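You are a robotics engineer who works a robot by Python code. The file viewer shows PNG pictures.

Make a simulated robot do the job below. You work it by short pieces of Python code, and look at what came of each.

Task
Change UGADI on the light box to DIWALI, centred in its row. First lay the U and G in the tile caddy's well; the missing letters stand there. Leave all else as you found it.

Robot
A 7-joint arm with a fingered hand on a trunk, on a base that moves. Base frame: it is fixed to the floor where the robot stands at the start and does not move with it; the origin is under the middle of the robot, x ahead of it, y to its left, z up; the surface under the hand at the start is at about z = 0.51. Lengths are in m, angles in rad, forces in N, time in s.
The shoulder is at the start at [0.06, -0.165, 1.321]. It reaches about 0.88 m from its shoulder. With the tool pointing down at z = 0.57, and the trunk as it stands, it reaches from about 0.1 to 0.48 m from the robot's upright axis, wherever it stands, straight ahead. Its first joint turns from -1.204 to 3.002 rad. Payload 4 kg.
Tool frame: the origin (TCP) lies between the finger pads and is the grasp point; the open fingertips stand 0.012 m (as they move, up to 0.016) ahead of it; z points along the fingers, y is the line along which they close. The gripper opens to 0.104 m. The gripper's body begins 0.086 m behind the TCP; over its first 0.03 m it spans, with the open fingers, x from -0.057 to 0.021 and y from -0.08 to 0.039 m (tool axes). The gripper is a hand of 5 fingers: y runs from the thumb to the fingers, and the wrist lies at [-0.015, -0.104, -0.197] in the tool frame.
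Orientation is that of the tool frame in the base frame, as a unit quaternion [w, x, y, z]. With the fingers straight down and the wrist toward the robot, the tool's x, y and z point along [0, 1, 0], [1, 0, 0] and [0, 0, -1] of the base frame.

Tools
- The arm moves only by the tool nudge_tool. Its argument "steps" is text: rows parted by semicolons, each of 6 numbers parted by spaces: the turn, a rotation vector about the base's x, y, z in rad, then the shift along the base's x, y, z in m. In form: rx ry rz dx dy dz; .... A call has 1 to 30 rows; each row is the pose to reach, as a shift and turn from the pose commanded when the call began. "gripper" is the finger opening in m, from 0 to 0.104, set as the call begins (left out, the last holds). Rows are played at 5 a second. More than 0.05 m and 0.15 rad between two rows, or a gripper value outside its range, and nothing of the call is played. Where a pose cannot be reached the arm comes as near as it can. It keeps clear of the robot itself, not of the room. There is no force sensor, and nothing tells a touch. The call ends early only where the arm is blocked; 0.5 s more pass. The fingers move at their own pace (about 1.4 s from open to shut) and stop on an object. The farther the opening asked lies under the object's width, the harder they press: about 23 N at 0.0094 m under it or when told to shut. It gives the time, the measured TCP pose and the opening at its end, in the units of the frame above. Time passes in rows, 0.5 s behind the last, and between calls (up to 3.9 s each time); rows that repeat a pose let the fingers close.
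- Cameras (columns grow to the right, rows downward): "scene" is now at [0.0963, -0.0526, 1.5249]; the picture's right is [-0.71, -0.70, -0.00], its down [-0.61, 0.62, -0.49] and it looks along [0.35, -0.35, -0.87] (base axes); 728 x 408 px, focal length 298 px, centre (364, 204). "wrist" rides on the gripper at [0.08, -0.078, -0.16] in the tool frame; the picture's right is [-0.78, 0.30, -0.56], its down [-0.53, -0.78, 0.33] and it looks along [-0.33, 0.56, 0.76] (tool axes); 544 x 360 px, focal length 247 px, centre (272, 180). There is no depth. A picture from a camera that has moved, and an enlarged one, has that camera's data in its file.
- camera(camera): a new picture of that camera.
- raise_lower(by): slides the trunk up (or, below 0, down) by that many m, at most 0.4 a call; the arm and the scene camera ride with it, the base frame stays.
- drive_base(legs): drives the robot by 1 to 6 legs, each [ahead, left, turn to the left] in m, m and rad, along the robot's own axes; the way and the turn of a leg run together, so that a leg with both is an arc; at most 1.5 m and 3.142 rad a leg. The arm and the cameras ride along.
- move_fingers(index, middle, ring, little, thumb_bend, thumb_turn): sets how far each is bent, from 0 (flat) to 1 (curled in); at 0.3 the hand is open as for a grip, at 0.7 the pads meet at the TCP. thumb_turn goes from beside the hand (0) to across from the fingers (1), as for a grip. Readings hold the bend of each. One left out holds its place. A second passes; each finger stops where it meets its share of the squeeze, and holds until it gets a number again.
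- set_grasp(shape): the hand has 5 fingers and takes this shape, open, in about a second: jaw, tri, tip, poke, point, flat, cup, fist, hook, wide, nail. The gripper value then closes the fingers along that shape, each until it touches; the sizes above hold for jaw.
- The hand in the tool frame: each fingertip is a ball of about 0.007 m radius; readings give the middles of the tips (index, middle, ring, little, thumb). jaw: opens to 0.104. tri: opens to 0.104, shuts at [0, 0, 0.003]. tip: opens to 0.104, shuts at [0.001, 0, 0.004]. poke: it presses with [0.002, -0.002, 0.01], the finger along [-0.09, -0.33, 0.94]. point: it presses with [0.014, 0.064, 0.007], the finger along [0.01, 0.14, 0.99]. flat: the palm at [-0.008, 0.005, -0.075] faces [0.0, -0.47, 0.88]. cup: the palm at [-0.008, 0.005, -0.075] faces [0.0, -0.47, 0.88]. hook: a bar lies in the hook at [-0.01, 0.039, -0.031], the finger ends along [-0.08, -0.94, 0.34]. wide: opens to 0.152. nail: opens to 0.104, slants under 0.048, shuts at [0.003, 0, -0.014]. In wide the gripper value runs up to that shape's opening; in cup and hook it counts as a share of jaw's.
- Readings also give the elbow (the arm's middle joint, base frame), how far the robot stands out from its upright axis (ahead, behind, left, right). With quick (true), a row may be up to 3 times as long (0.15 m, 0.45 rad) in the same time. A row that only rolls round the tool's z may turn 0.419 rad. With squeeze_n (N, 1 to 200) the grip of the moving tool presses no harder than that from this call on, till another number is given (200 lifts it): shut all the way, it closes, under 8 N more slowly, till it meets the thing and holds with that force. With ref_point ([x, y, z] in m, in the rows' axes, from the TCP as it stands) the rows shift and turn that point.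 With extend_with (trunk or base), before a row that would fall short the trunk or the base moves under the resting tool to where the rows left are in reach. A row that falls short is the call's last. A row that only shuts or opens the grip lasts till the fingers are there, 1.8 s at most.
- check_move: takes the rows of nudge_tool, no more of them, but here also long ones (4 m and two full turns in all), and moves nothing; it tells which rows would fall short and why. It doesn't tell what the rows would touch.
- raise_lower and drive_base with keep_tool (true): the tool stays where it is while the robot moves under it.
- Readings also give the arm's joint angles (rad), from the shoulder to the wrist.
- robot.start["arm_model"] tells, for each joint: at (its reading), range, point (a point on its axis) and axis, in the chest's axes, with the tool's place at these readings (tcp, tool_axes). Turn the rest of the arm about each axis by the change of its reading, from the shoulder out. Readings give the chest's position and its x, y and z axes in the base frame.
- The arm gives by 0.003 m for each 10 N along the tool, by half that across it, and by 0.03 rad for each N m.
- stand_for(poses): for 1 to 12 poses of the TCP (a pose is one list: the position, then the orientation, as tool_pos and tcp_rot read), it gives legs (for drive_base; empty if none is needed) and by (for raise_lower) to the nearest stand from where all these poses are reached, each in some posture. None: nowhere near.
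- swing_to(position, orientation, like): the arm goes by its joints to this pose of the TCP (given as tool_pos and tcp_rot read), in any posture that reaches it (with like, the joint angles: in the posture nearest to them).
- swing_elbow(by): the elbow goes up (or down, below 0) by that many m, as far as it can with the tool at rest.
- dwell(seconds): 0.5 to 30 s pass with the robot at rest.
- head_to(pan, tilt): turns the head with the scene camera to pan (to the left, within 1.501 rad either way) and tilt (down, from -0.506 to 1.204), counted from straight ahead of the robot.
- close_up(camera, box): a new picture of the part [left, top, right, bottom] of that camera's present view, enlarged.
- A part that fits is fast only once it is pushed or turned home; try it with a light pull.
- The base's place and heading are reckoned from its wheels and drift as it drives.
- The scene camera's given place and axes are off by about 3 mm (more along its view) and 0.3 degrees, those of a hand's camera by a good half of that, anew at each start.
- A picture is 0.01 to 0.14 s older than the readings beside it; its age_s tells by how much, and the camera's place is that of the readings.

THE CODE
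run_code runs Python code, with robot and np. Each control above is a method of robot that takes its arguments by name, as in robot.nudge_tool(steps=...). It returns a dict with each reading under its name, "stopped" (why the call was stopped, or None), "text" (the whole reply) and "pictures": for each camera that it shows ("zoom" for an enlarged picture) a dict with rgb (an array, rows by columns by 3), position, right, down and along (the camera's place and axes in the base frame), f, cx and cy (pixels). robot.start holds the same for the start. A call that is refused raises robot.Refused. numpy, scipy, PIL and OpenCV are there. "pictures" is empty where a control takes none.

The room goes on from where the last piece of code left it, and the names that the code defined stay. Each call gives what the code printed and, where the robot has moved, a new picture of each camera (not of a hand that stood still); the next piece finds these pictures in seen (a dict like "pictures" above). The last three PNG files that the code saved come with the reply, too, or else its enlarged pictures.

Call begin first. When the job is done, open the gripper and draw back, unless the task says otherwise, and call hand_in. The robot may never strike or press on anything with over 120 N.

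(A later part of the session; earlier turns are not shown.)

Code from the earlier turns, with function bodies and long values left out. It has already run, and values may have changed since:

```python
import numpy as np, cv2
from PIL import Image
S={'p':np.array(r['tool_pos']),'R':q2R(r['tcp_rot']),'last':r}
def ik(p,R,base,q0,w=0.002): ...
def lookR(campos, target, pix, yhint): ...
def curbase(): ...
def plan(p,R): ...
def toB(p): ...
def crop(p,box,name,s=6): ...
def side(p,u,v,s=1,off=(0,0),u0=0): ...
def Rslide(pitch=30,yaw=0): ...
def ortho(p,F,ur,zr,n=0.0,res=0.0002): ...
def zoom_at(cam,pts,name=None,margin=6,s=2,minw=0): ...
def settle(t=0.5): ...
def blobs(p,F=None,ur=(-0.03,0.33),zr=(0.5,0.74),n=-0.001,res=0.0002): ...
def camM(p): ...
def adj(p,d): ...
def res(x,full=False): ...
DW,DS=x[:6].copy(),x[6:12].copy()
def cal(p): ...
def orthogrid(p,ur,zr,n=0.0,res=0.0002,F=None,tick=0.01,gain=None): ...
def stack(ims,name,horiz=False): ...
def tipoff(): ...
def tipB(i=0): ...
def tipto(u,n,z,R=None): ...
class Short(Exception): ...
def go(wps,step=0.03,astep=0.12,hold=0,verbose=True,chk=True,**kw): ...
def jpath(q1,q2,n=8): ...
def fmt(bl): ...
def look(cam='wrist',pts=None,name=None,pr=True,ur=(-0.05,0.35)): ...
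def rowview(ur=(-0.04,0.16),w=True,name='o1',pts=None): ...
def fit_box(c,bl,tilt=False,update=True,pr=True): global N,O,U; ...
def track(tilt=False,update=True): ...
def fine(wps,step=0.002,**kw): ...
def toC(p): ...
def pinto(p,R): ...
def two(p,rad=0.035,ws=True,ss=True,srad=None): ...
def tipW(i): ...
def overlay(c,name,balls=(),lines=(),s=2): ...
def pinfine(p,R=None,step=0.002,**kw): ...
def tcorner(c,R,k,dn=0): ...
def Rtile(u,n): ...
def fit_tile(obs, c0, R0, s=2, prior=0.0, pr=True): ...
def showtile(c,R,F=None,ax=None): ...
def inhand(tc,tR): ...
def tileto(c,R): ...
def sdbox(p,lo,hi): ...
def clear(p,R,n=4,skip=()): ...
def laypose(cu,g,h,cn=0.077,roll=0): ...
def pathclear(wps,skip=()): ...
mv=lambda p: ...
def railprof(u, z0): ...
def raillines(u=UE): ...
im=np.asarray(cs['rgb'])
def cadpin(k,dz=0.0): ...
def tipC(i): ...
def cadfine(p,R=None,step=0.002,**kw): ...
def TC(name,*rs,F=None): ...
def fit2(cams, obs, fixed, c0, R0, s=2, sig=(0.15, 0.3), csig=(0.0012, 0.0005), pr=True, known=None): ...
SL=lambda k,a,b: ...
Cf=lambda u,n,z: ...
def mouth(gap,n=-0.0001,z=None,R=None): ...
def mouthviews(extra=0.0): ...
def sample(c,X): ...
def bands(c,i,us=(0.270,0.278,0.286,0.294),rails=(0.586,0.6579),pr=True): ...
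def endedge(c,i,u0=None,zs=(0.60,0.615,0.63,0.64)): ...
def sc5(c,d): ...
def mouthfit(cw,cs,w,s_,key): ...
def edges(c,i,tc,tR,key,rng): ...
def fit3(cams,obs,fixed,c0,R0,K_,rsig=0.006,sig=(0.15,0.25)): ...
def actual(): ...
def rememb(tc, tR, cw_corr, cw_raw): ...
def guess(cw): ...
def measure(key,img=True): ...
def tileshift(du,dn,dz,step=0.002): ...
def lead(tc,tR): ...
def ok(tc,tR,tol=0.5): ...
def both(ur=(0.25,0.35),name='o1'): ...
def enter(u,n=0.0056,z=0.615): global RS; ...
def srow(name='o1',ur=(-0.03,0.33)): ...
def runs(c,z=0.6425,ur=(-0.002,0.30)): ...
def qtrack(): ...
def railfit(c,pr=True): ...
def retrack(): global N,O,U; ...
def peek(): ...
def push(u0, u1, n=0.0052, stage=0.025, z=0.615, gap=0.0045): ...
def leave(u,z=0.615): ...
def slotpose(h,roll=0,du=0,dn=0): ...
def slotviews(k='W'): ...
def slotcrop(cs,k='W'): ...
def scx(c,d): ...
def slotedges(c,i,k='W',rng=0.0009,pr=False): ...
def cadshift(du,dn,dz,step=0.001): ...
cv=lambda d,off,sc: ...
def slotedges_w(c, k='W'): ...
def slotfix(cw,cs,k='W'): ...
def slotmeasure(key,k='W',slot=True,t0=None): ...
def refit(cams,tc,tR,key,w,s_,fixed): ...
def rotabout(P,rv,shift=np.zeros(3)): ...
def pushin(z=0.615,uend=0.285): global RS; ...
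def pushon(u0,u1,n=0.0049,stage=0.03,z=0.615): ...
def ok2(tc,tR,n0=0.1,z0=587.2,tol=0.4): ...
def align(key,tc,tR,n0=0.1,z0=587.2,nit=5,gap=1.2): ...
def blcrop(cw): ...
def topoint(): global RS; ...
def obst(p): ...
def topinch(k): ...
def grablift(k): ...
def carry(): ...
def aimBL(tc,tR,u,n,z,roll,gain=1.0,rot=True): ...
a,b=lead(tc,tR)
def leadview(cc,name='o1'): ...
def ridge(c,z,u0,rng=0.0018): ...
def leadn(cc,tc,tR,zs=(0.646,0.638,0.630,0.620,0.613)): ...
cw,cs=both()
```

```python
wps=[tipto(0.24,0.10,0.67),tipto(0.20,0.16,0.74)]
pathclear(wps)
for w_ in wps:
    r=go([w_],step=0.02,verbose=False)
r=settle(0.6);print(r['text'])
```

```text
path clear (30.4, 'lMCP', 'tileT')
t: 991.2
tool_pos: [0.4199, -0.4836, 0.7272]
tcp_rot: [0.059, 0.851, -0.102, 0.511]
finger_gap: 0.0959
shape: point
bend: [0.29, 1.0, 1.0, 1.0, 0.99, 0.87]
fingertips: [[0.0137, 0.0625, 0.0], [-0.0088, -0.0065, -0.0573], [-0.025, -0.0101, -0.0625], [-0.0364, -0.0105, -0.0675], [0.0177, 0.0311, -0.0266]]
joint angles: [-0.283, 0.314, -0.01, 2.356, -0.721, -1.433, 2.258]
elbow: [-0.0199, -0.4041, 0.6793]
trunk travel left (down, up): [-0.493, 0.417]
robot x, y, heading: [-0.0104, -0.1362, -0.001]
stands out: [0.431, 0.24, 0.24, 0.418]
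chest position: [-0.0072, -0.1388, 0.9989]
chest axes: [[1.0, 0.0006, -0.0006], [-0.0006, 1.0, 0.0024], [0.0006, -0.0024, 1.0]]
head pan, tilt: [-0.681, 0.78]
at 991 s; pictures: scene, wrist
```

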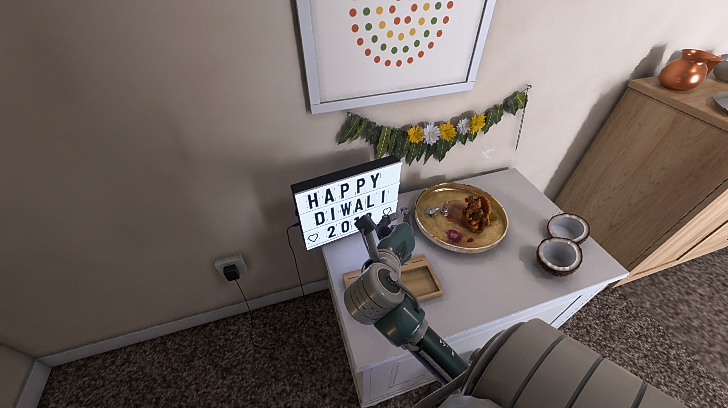

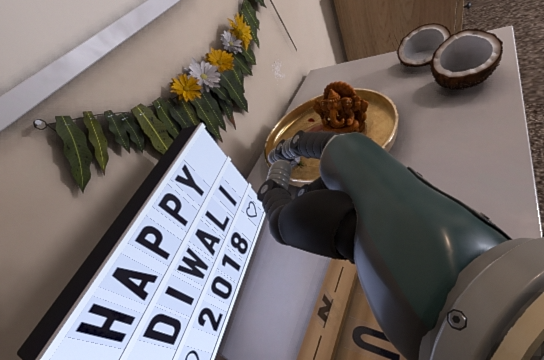

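```python
wps=[(np.array([0.42,-0.44,0.80]),S['R']),(np.array([0.45,-0.26,0.86]),S['R'])]
pathclear(wps)
for w_ in wps:
    r=go([w_],step=0.025,verbose=False)
r=robot.set_grasp(shape='jaw');S['last']=r
r=go([(S['p'],None)],hold=3,gripper=0.104,verbose=False)
r=settle(1.0);print(r['text'])
c=retrack()
z=robot.close_up(camera='scene',box=[325,235,465,325])
z=robot.close_up(camera='scene',box=[200,140,440,300])
```

```text
path clear (143.1, 'lPIP', 'tileN')
t: 997.5
tool_pos: [0.4488, -0.2611, 0.8595]
tcp_rot: [0.059, 0.852, -0.101, 0.511]
finger_gap: 0.0973
shape: jaw
bend: [0.3, 0.3, 0.3, 0.31, 0.35, 0.97]
fingertips: [[0.0053, 0.0581, 0.0026], [-0.0108, 0.0588, 0.0036], [-0.0272, 0.0598, -0.0004], [-0.0428, 0.0564, -0.0188], [0.0011, -0.0597, 0.0008]]
joint angles: [0.307, -0.093, -0.67, 2.283, -1.314, -2.012, 1.885]
elbow: [0.1686, -0.2593, 0.6825]
trunk travel left (down, up): [-0.493, 0.417]
robot x, y, heading: [-0.0104, -0.1362, -0.001]
stands out: [0.484, 0.24, 0.24, 0.24]
chest position: [-0.0074, -0.1369, 0.9973]
chest axes: [[1.0, 0.0006, -0.0015], [-0.0006, 1.0, 0.001], [0.0015, -0.001, 1.0]]
head pan, tilt: [-0.681, 0.78]
rails: n=34 dnL 0.66 dnR 1.01 rms 0.10 upper-lower 0.19
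moved since last L [ 0.1 -0. ] R [ 0.1 -0. ] | total L [10.3  0.7] R [7.7 1.3]
mid (53.3,620.8,986) (91.0,620.8,441) (131.1,620.8,1011) (170.4,620.8,808) (209.1,620.8,553) (249.4,620.8,440)
at 1000 s; pictures: scene, wrist, 2189_zoom.png, 2190_zoom.png, 2191_zoom.png
```

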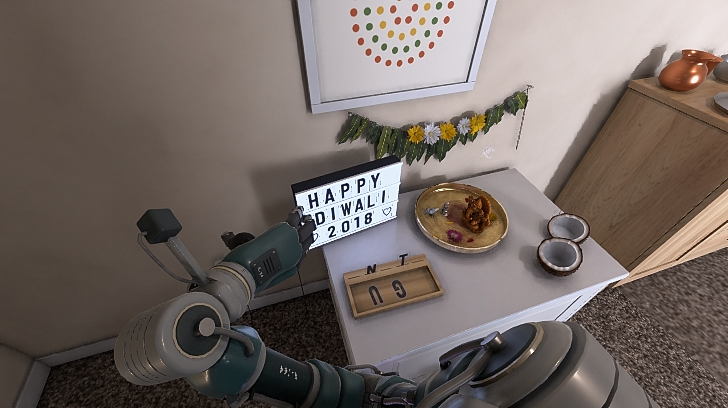

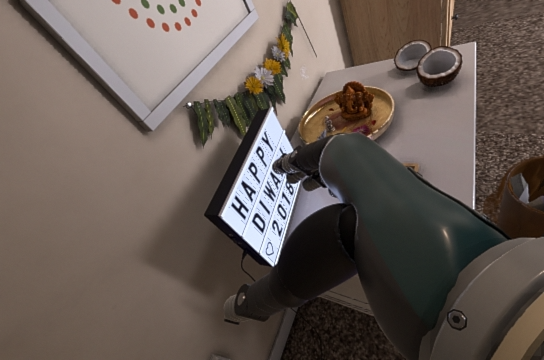

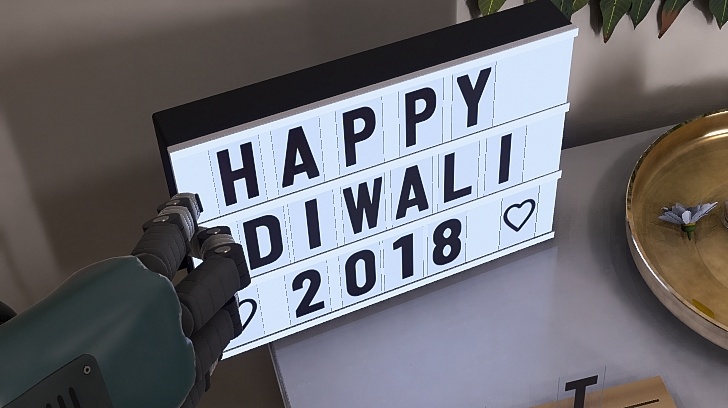

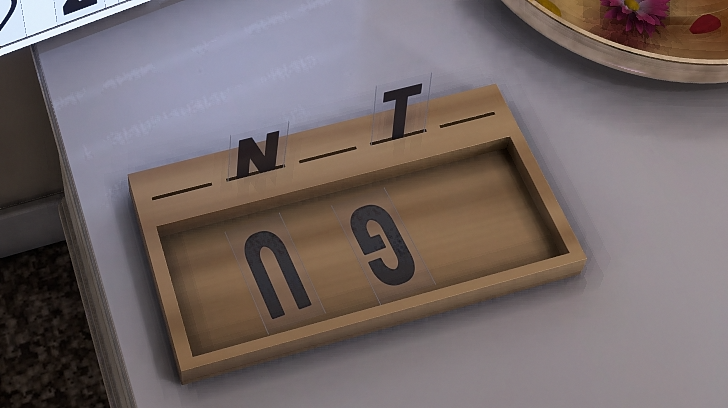

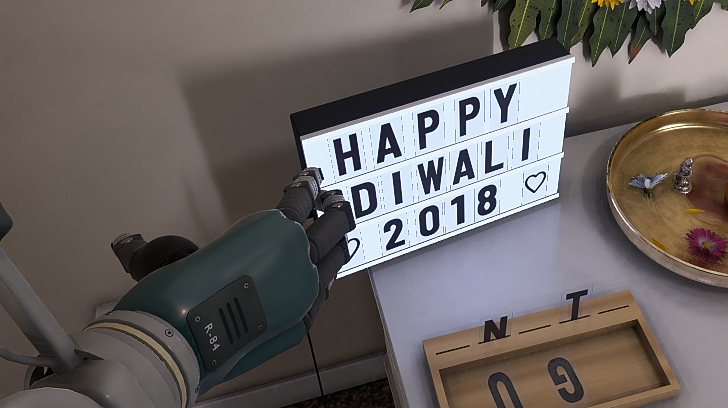

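```python
r=go([(np.array([0.43,-0.16,0.86]),S['R'])],step=0.025,verbose=False);r=settle(3.0)
c=retrack()
cs=adj(c,DS)
im=orthogrid(cs,(-0.02,0.32),(0.505,0.735),0,0.00028)
stack([im],'final_ortho',True)
from PIL import Image
a=robot.start['pictures']['scene']['rgb'];b=robot.camera(camera='scene')['pictures']['scene']['rgb']
Image.fromarray(np.vstack([a,b]).astype(np.uint8)).save('startend.png')
print(runs(c))
```

```text
Traceback (most recent call last):
  File "code195", line 1, in <module>
    r=go([(np.array([0.43,-0.16,0.86]),S['R'])],step=0.025,verbose=False);r=settle(3.0)
  File "code24", line 9, in go
    if not c['text'].startswith('every row is in reach'): raise Short(c['text'])
                                                          ^^^^^^^^^^^^^^^^^^^^^^
Short: would fall short: row 3, 4, 5 (row 3: the arm would meet the robot's body; short by 0.021 m and 0.0 rad; another posture of the arm reaches the last pose; with extend_with the robot looks for a place from which the rows are in reach)
fingertips at the last pose, as now bent (base frame): [[0.422, -0.218, 0.863], [0.415, -0.217, 0.848], [0.404, -0.215, 0.835], [0.381, -0.206, 0.83], [0.445, -0.103, 0.86]]
at 1002 s; pictures: scene, wrist
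```

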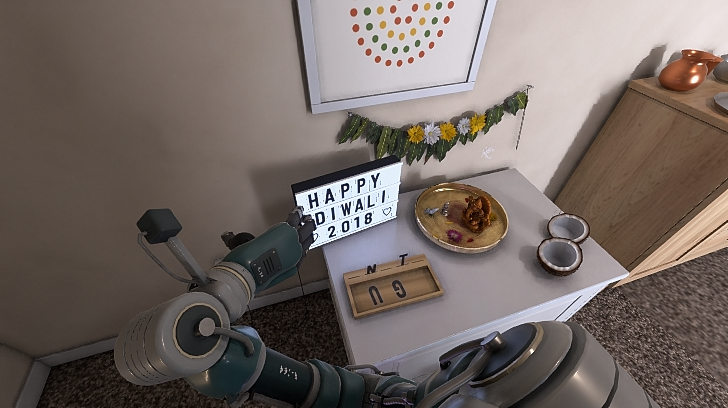

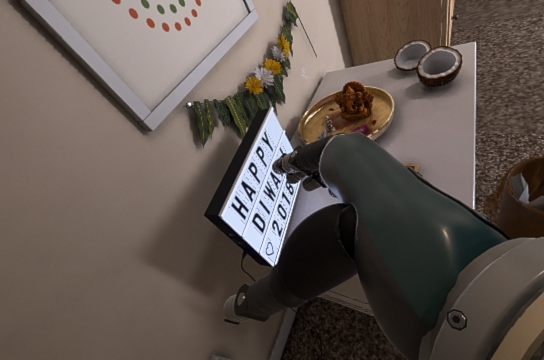

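```python
try:
    r=go([(np.array([0.47,-0.225,0.88]),S['R'])],step=0.02,verbose=False)
except Short as e: print(e)
r=settle(3.0)
c=retrack()
cs=adj(c,DS)
im=orthogrid(cs,(-0.02,0.32),(0.505,0.735),0,0.00028)
stack([im],'final_ortho',True)
from PIL import Image
a=robot.start['pictures']['scene']['rgb'];b=robot.camera(camera='scene')['pictures']['scene']['rgb']
Image.fromarray(np.vstack([a,b]).astype(np.uint8)).save('startend.png')
print(runs(c))
```

```text
rails: n=39 dnL 0.64 dnR 1.06 rms 0.10 upper-lower 0.20
moved since last L [0.1 0. ] R [0.1 0. ] | total L [10.4  0.8] R [7.8 1.4]
mid (53.3,620.8,984) (91.0,620.8,440) (131.1,620.8,1011) (170.3,620.8,809) (209.1,620.8,549) (249.4,620.8,440)
[(-2.0, 1.0), (40.4, 62.9), (86.8, 95.1), (116.0, 122.3), (127.9, 134.5), (140.0, 146.2), (165.4, 175.3), (197.3, 205.4), (245.3, 253.7)]
at 1010 s; pictures: scene, wrist, final_ortho.png, startend.png
```

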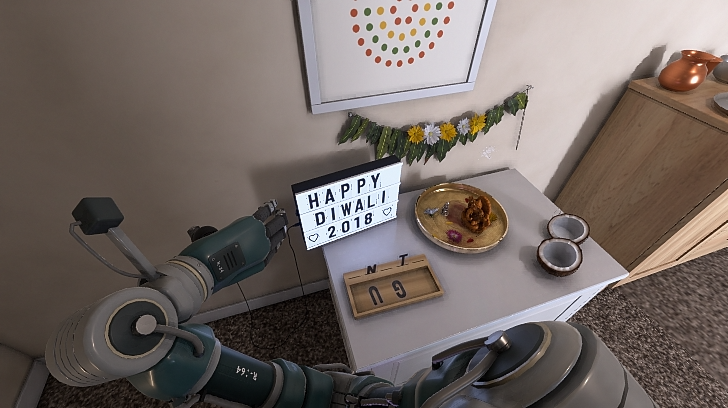

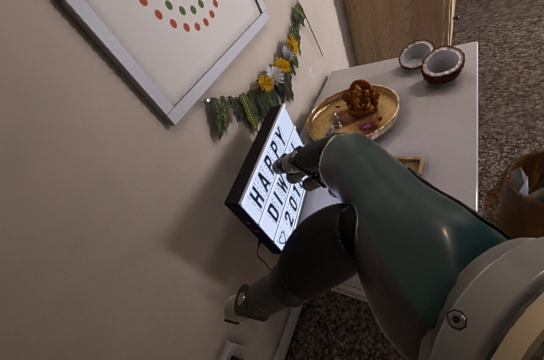

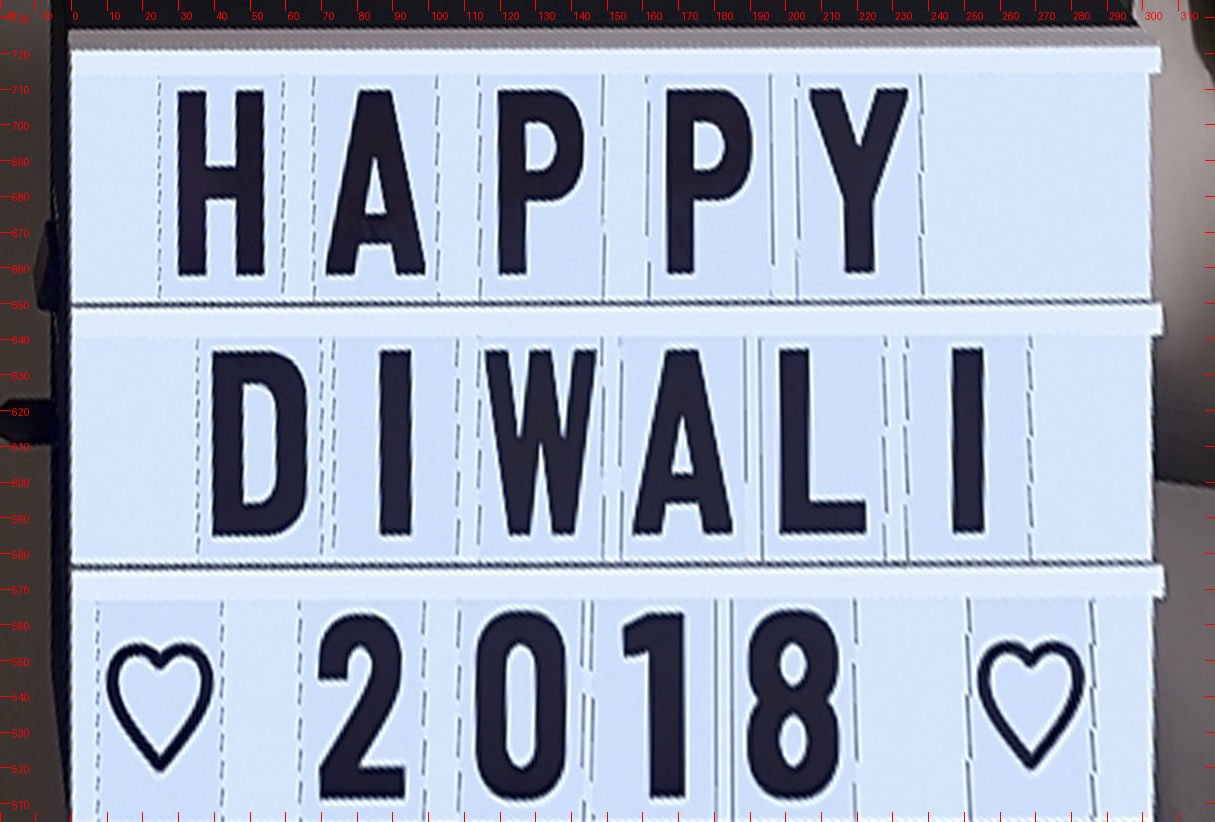

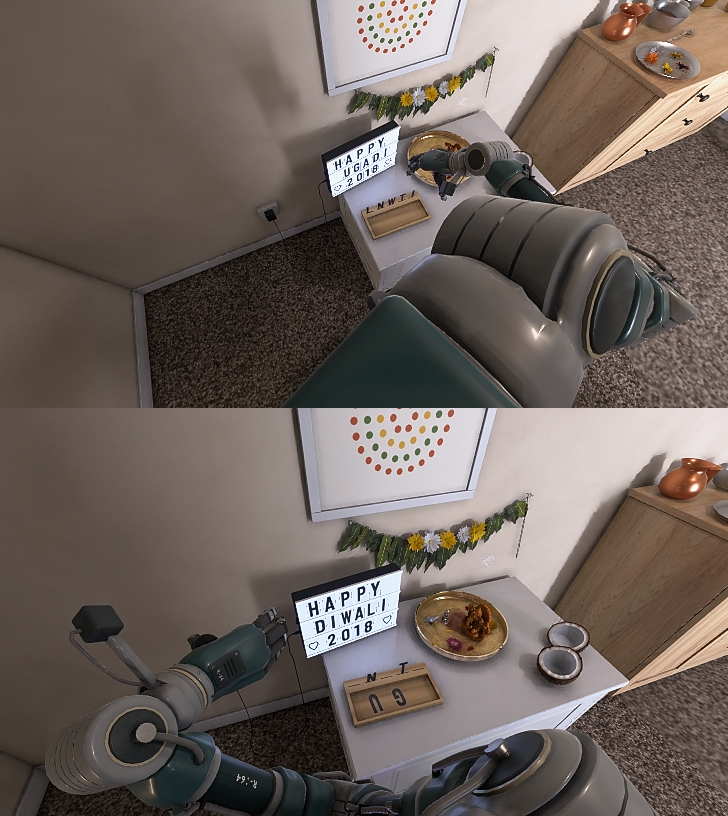

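Request:
hand_in()

```text
Handed in.
```

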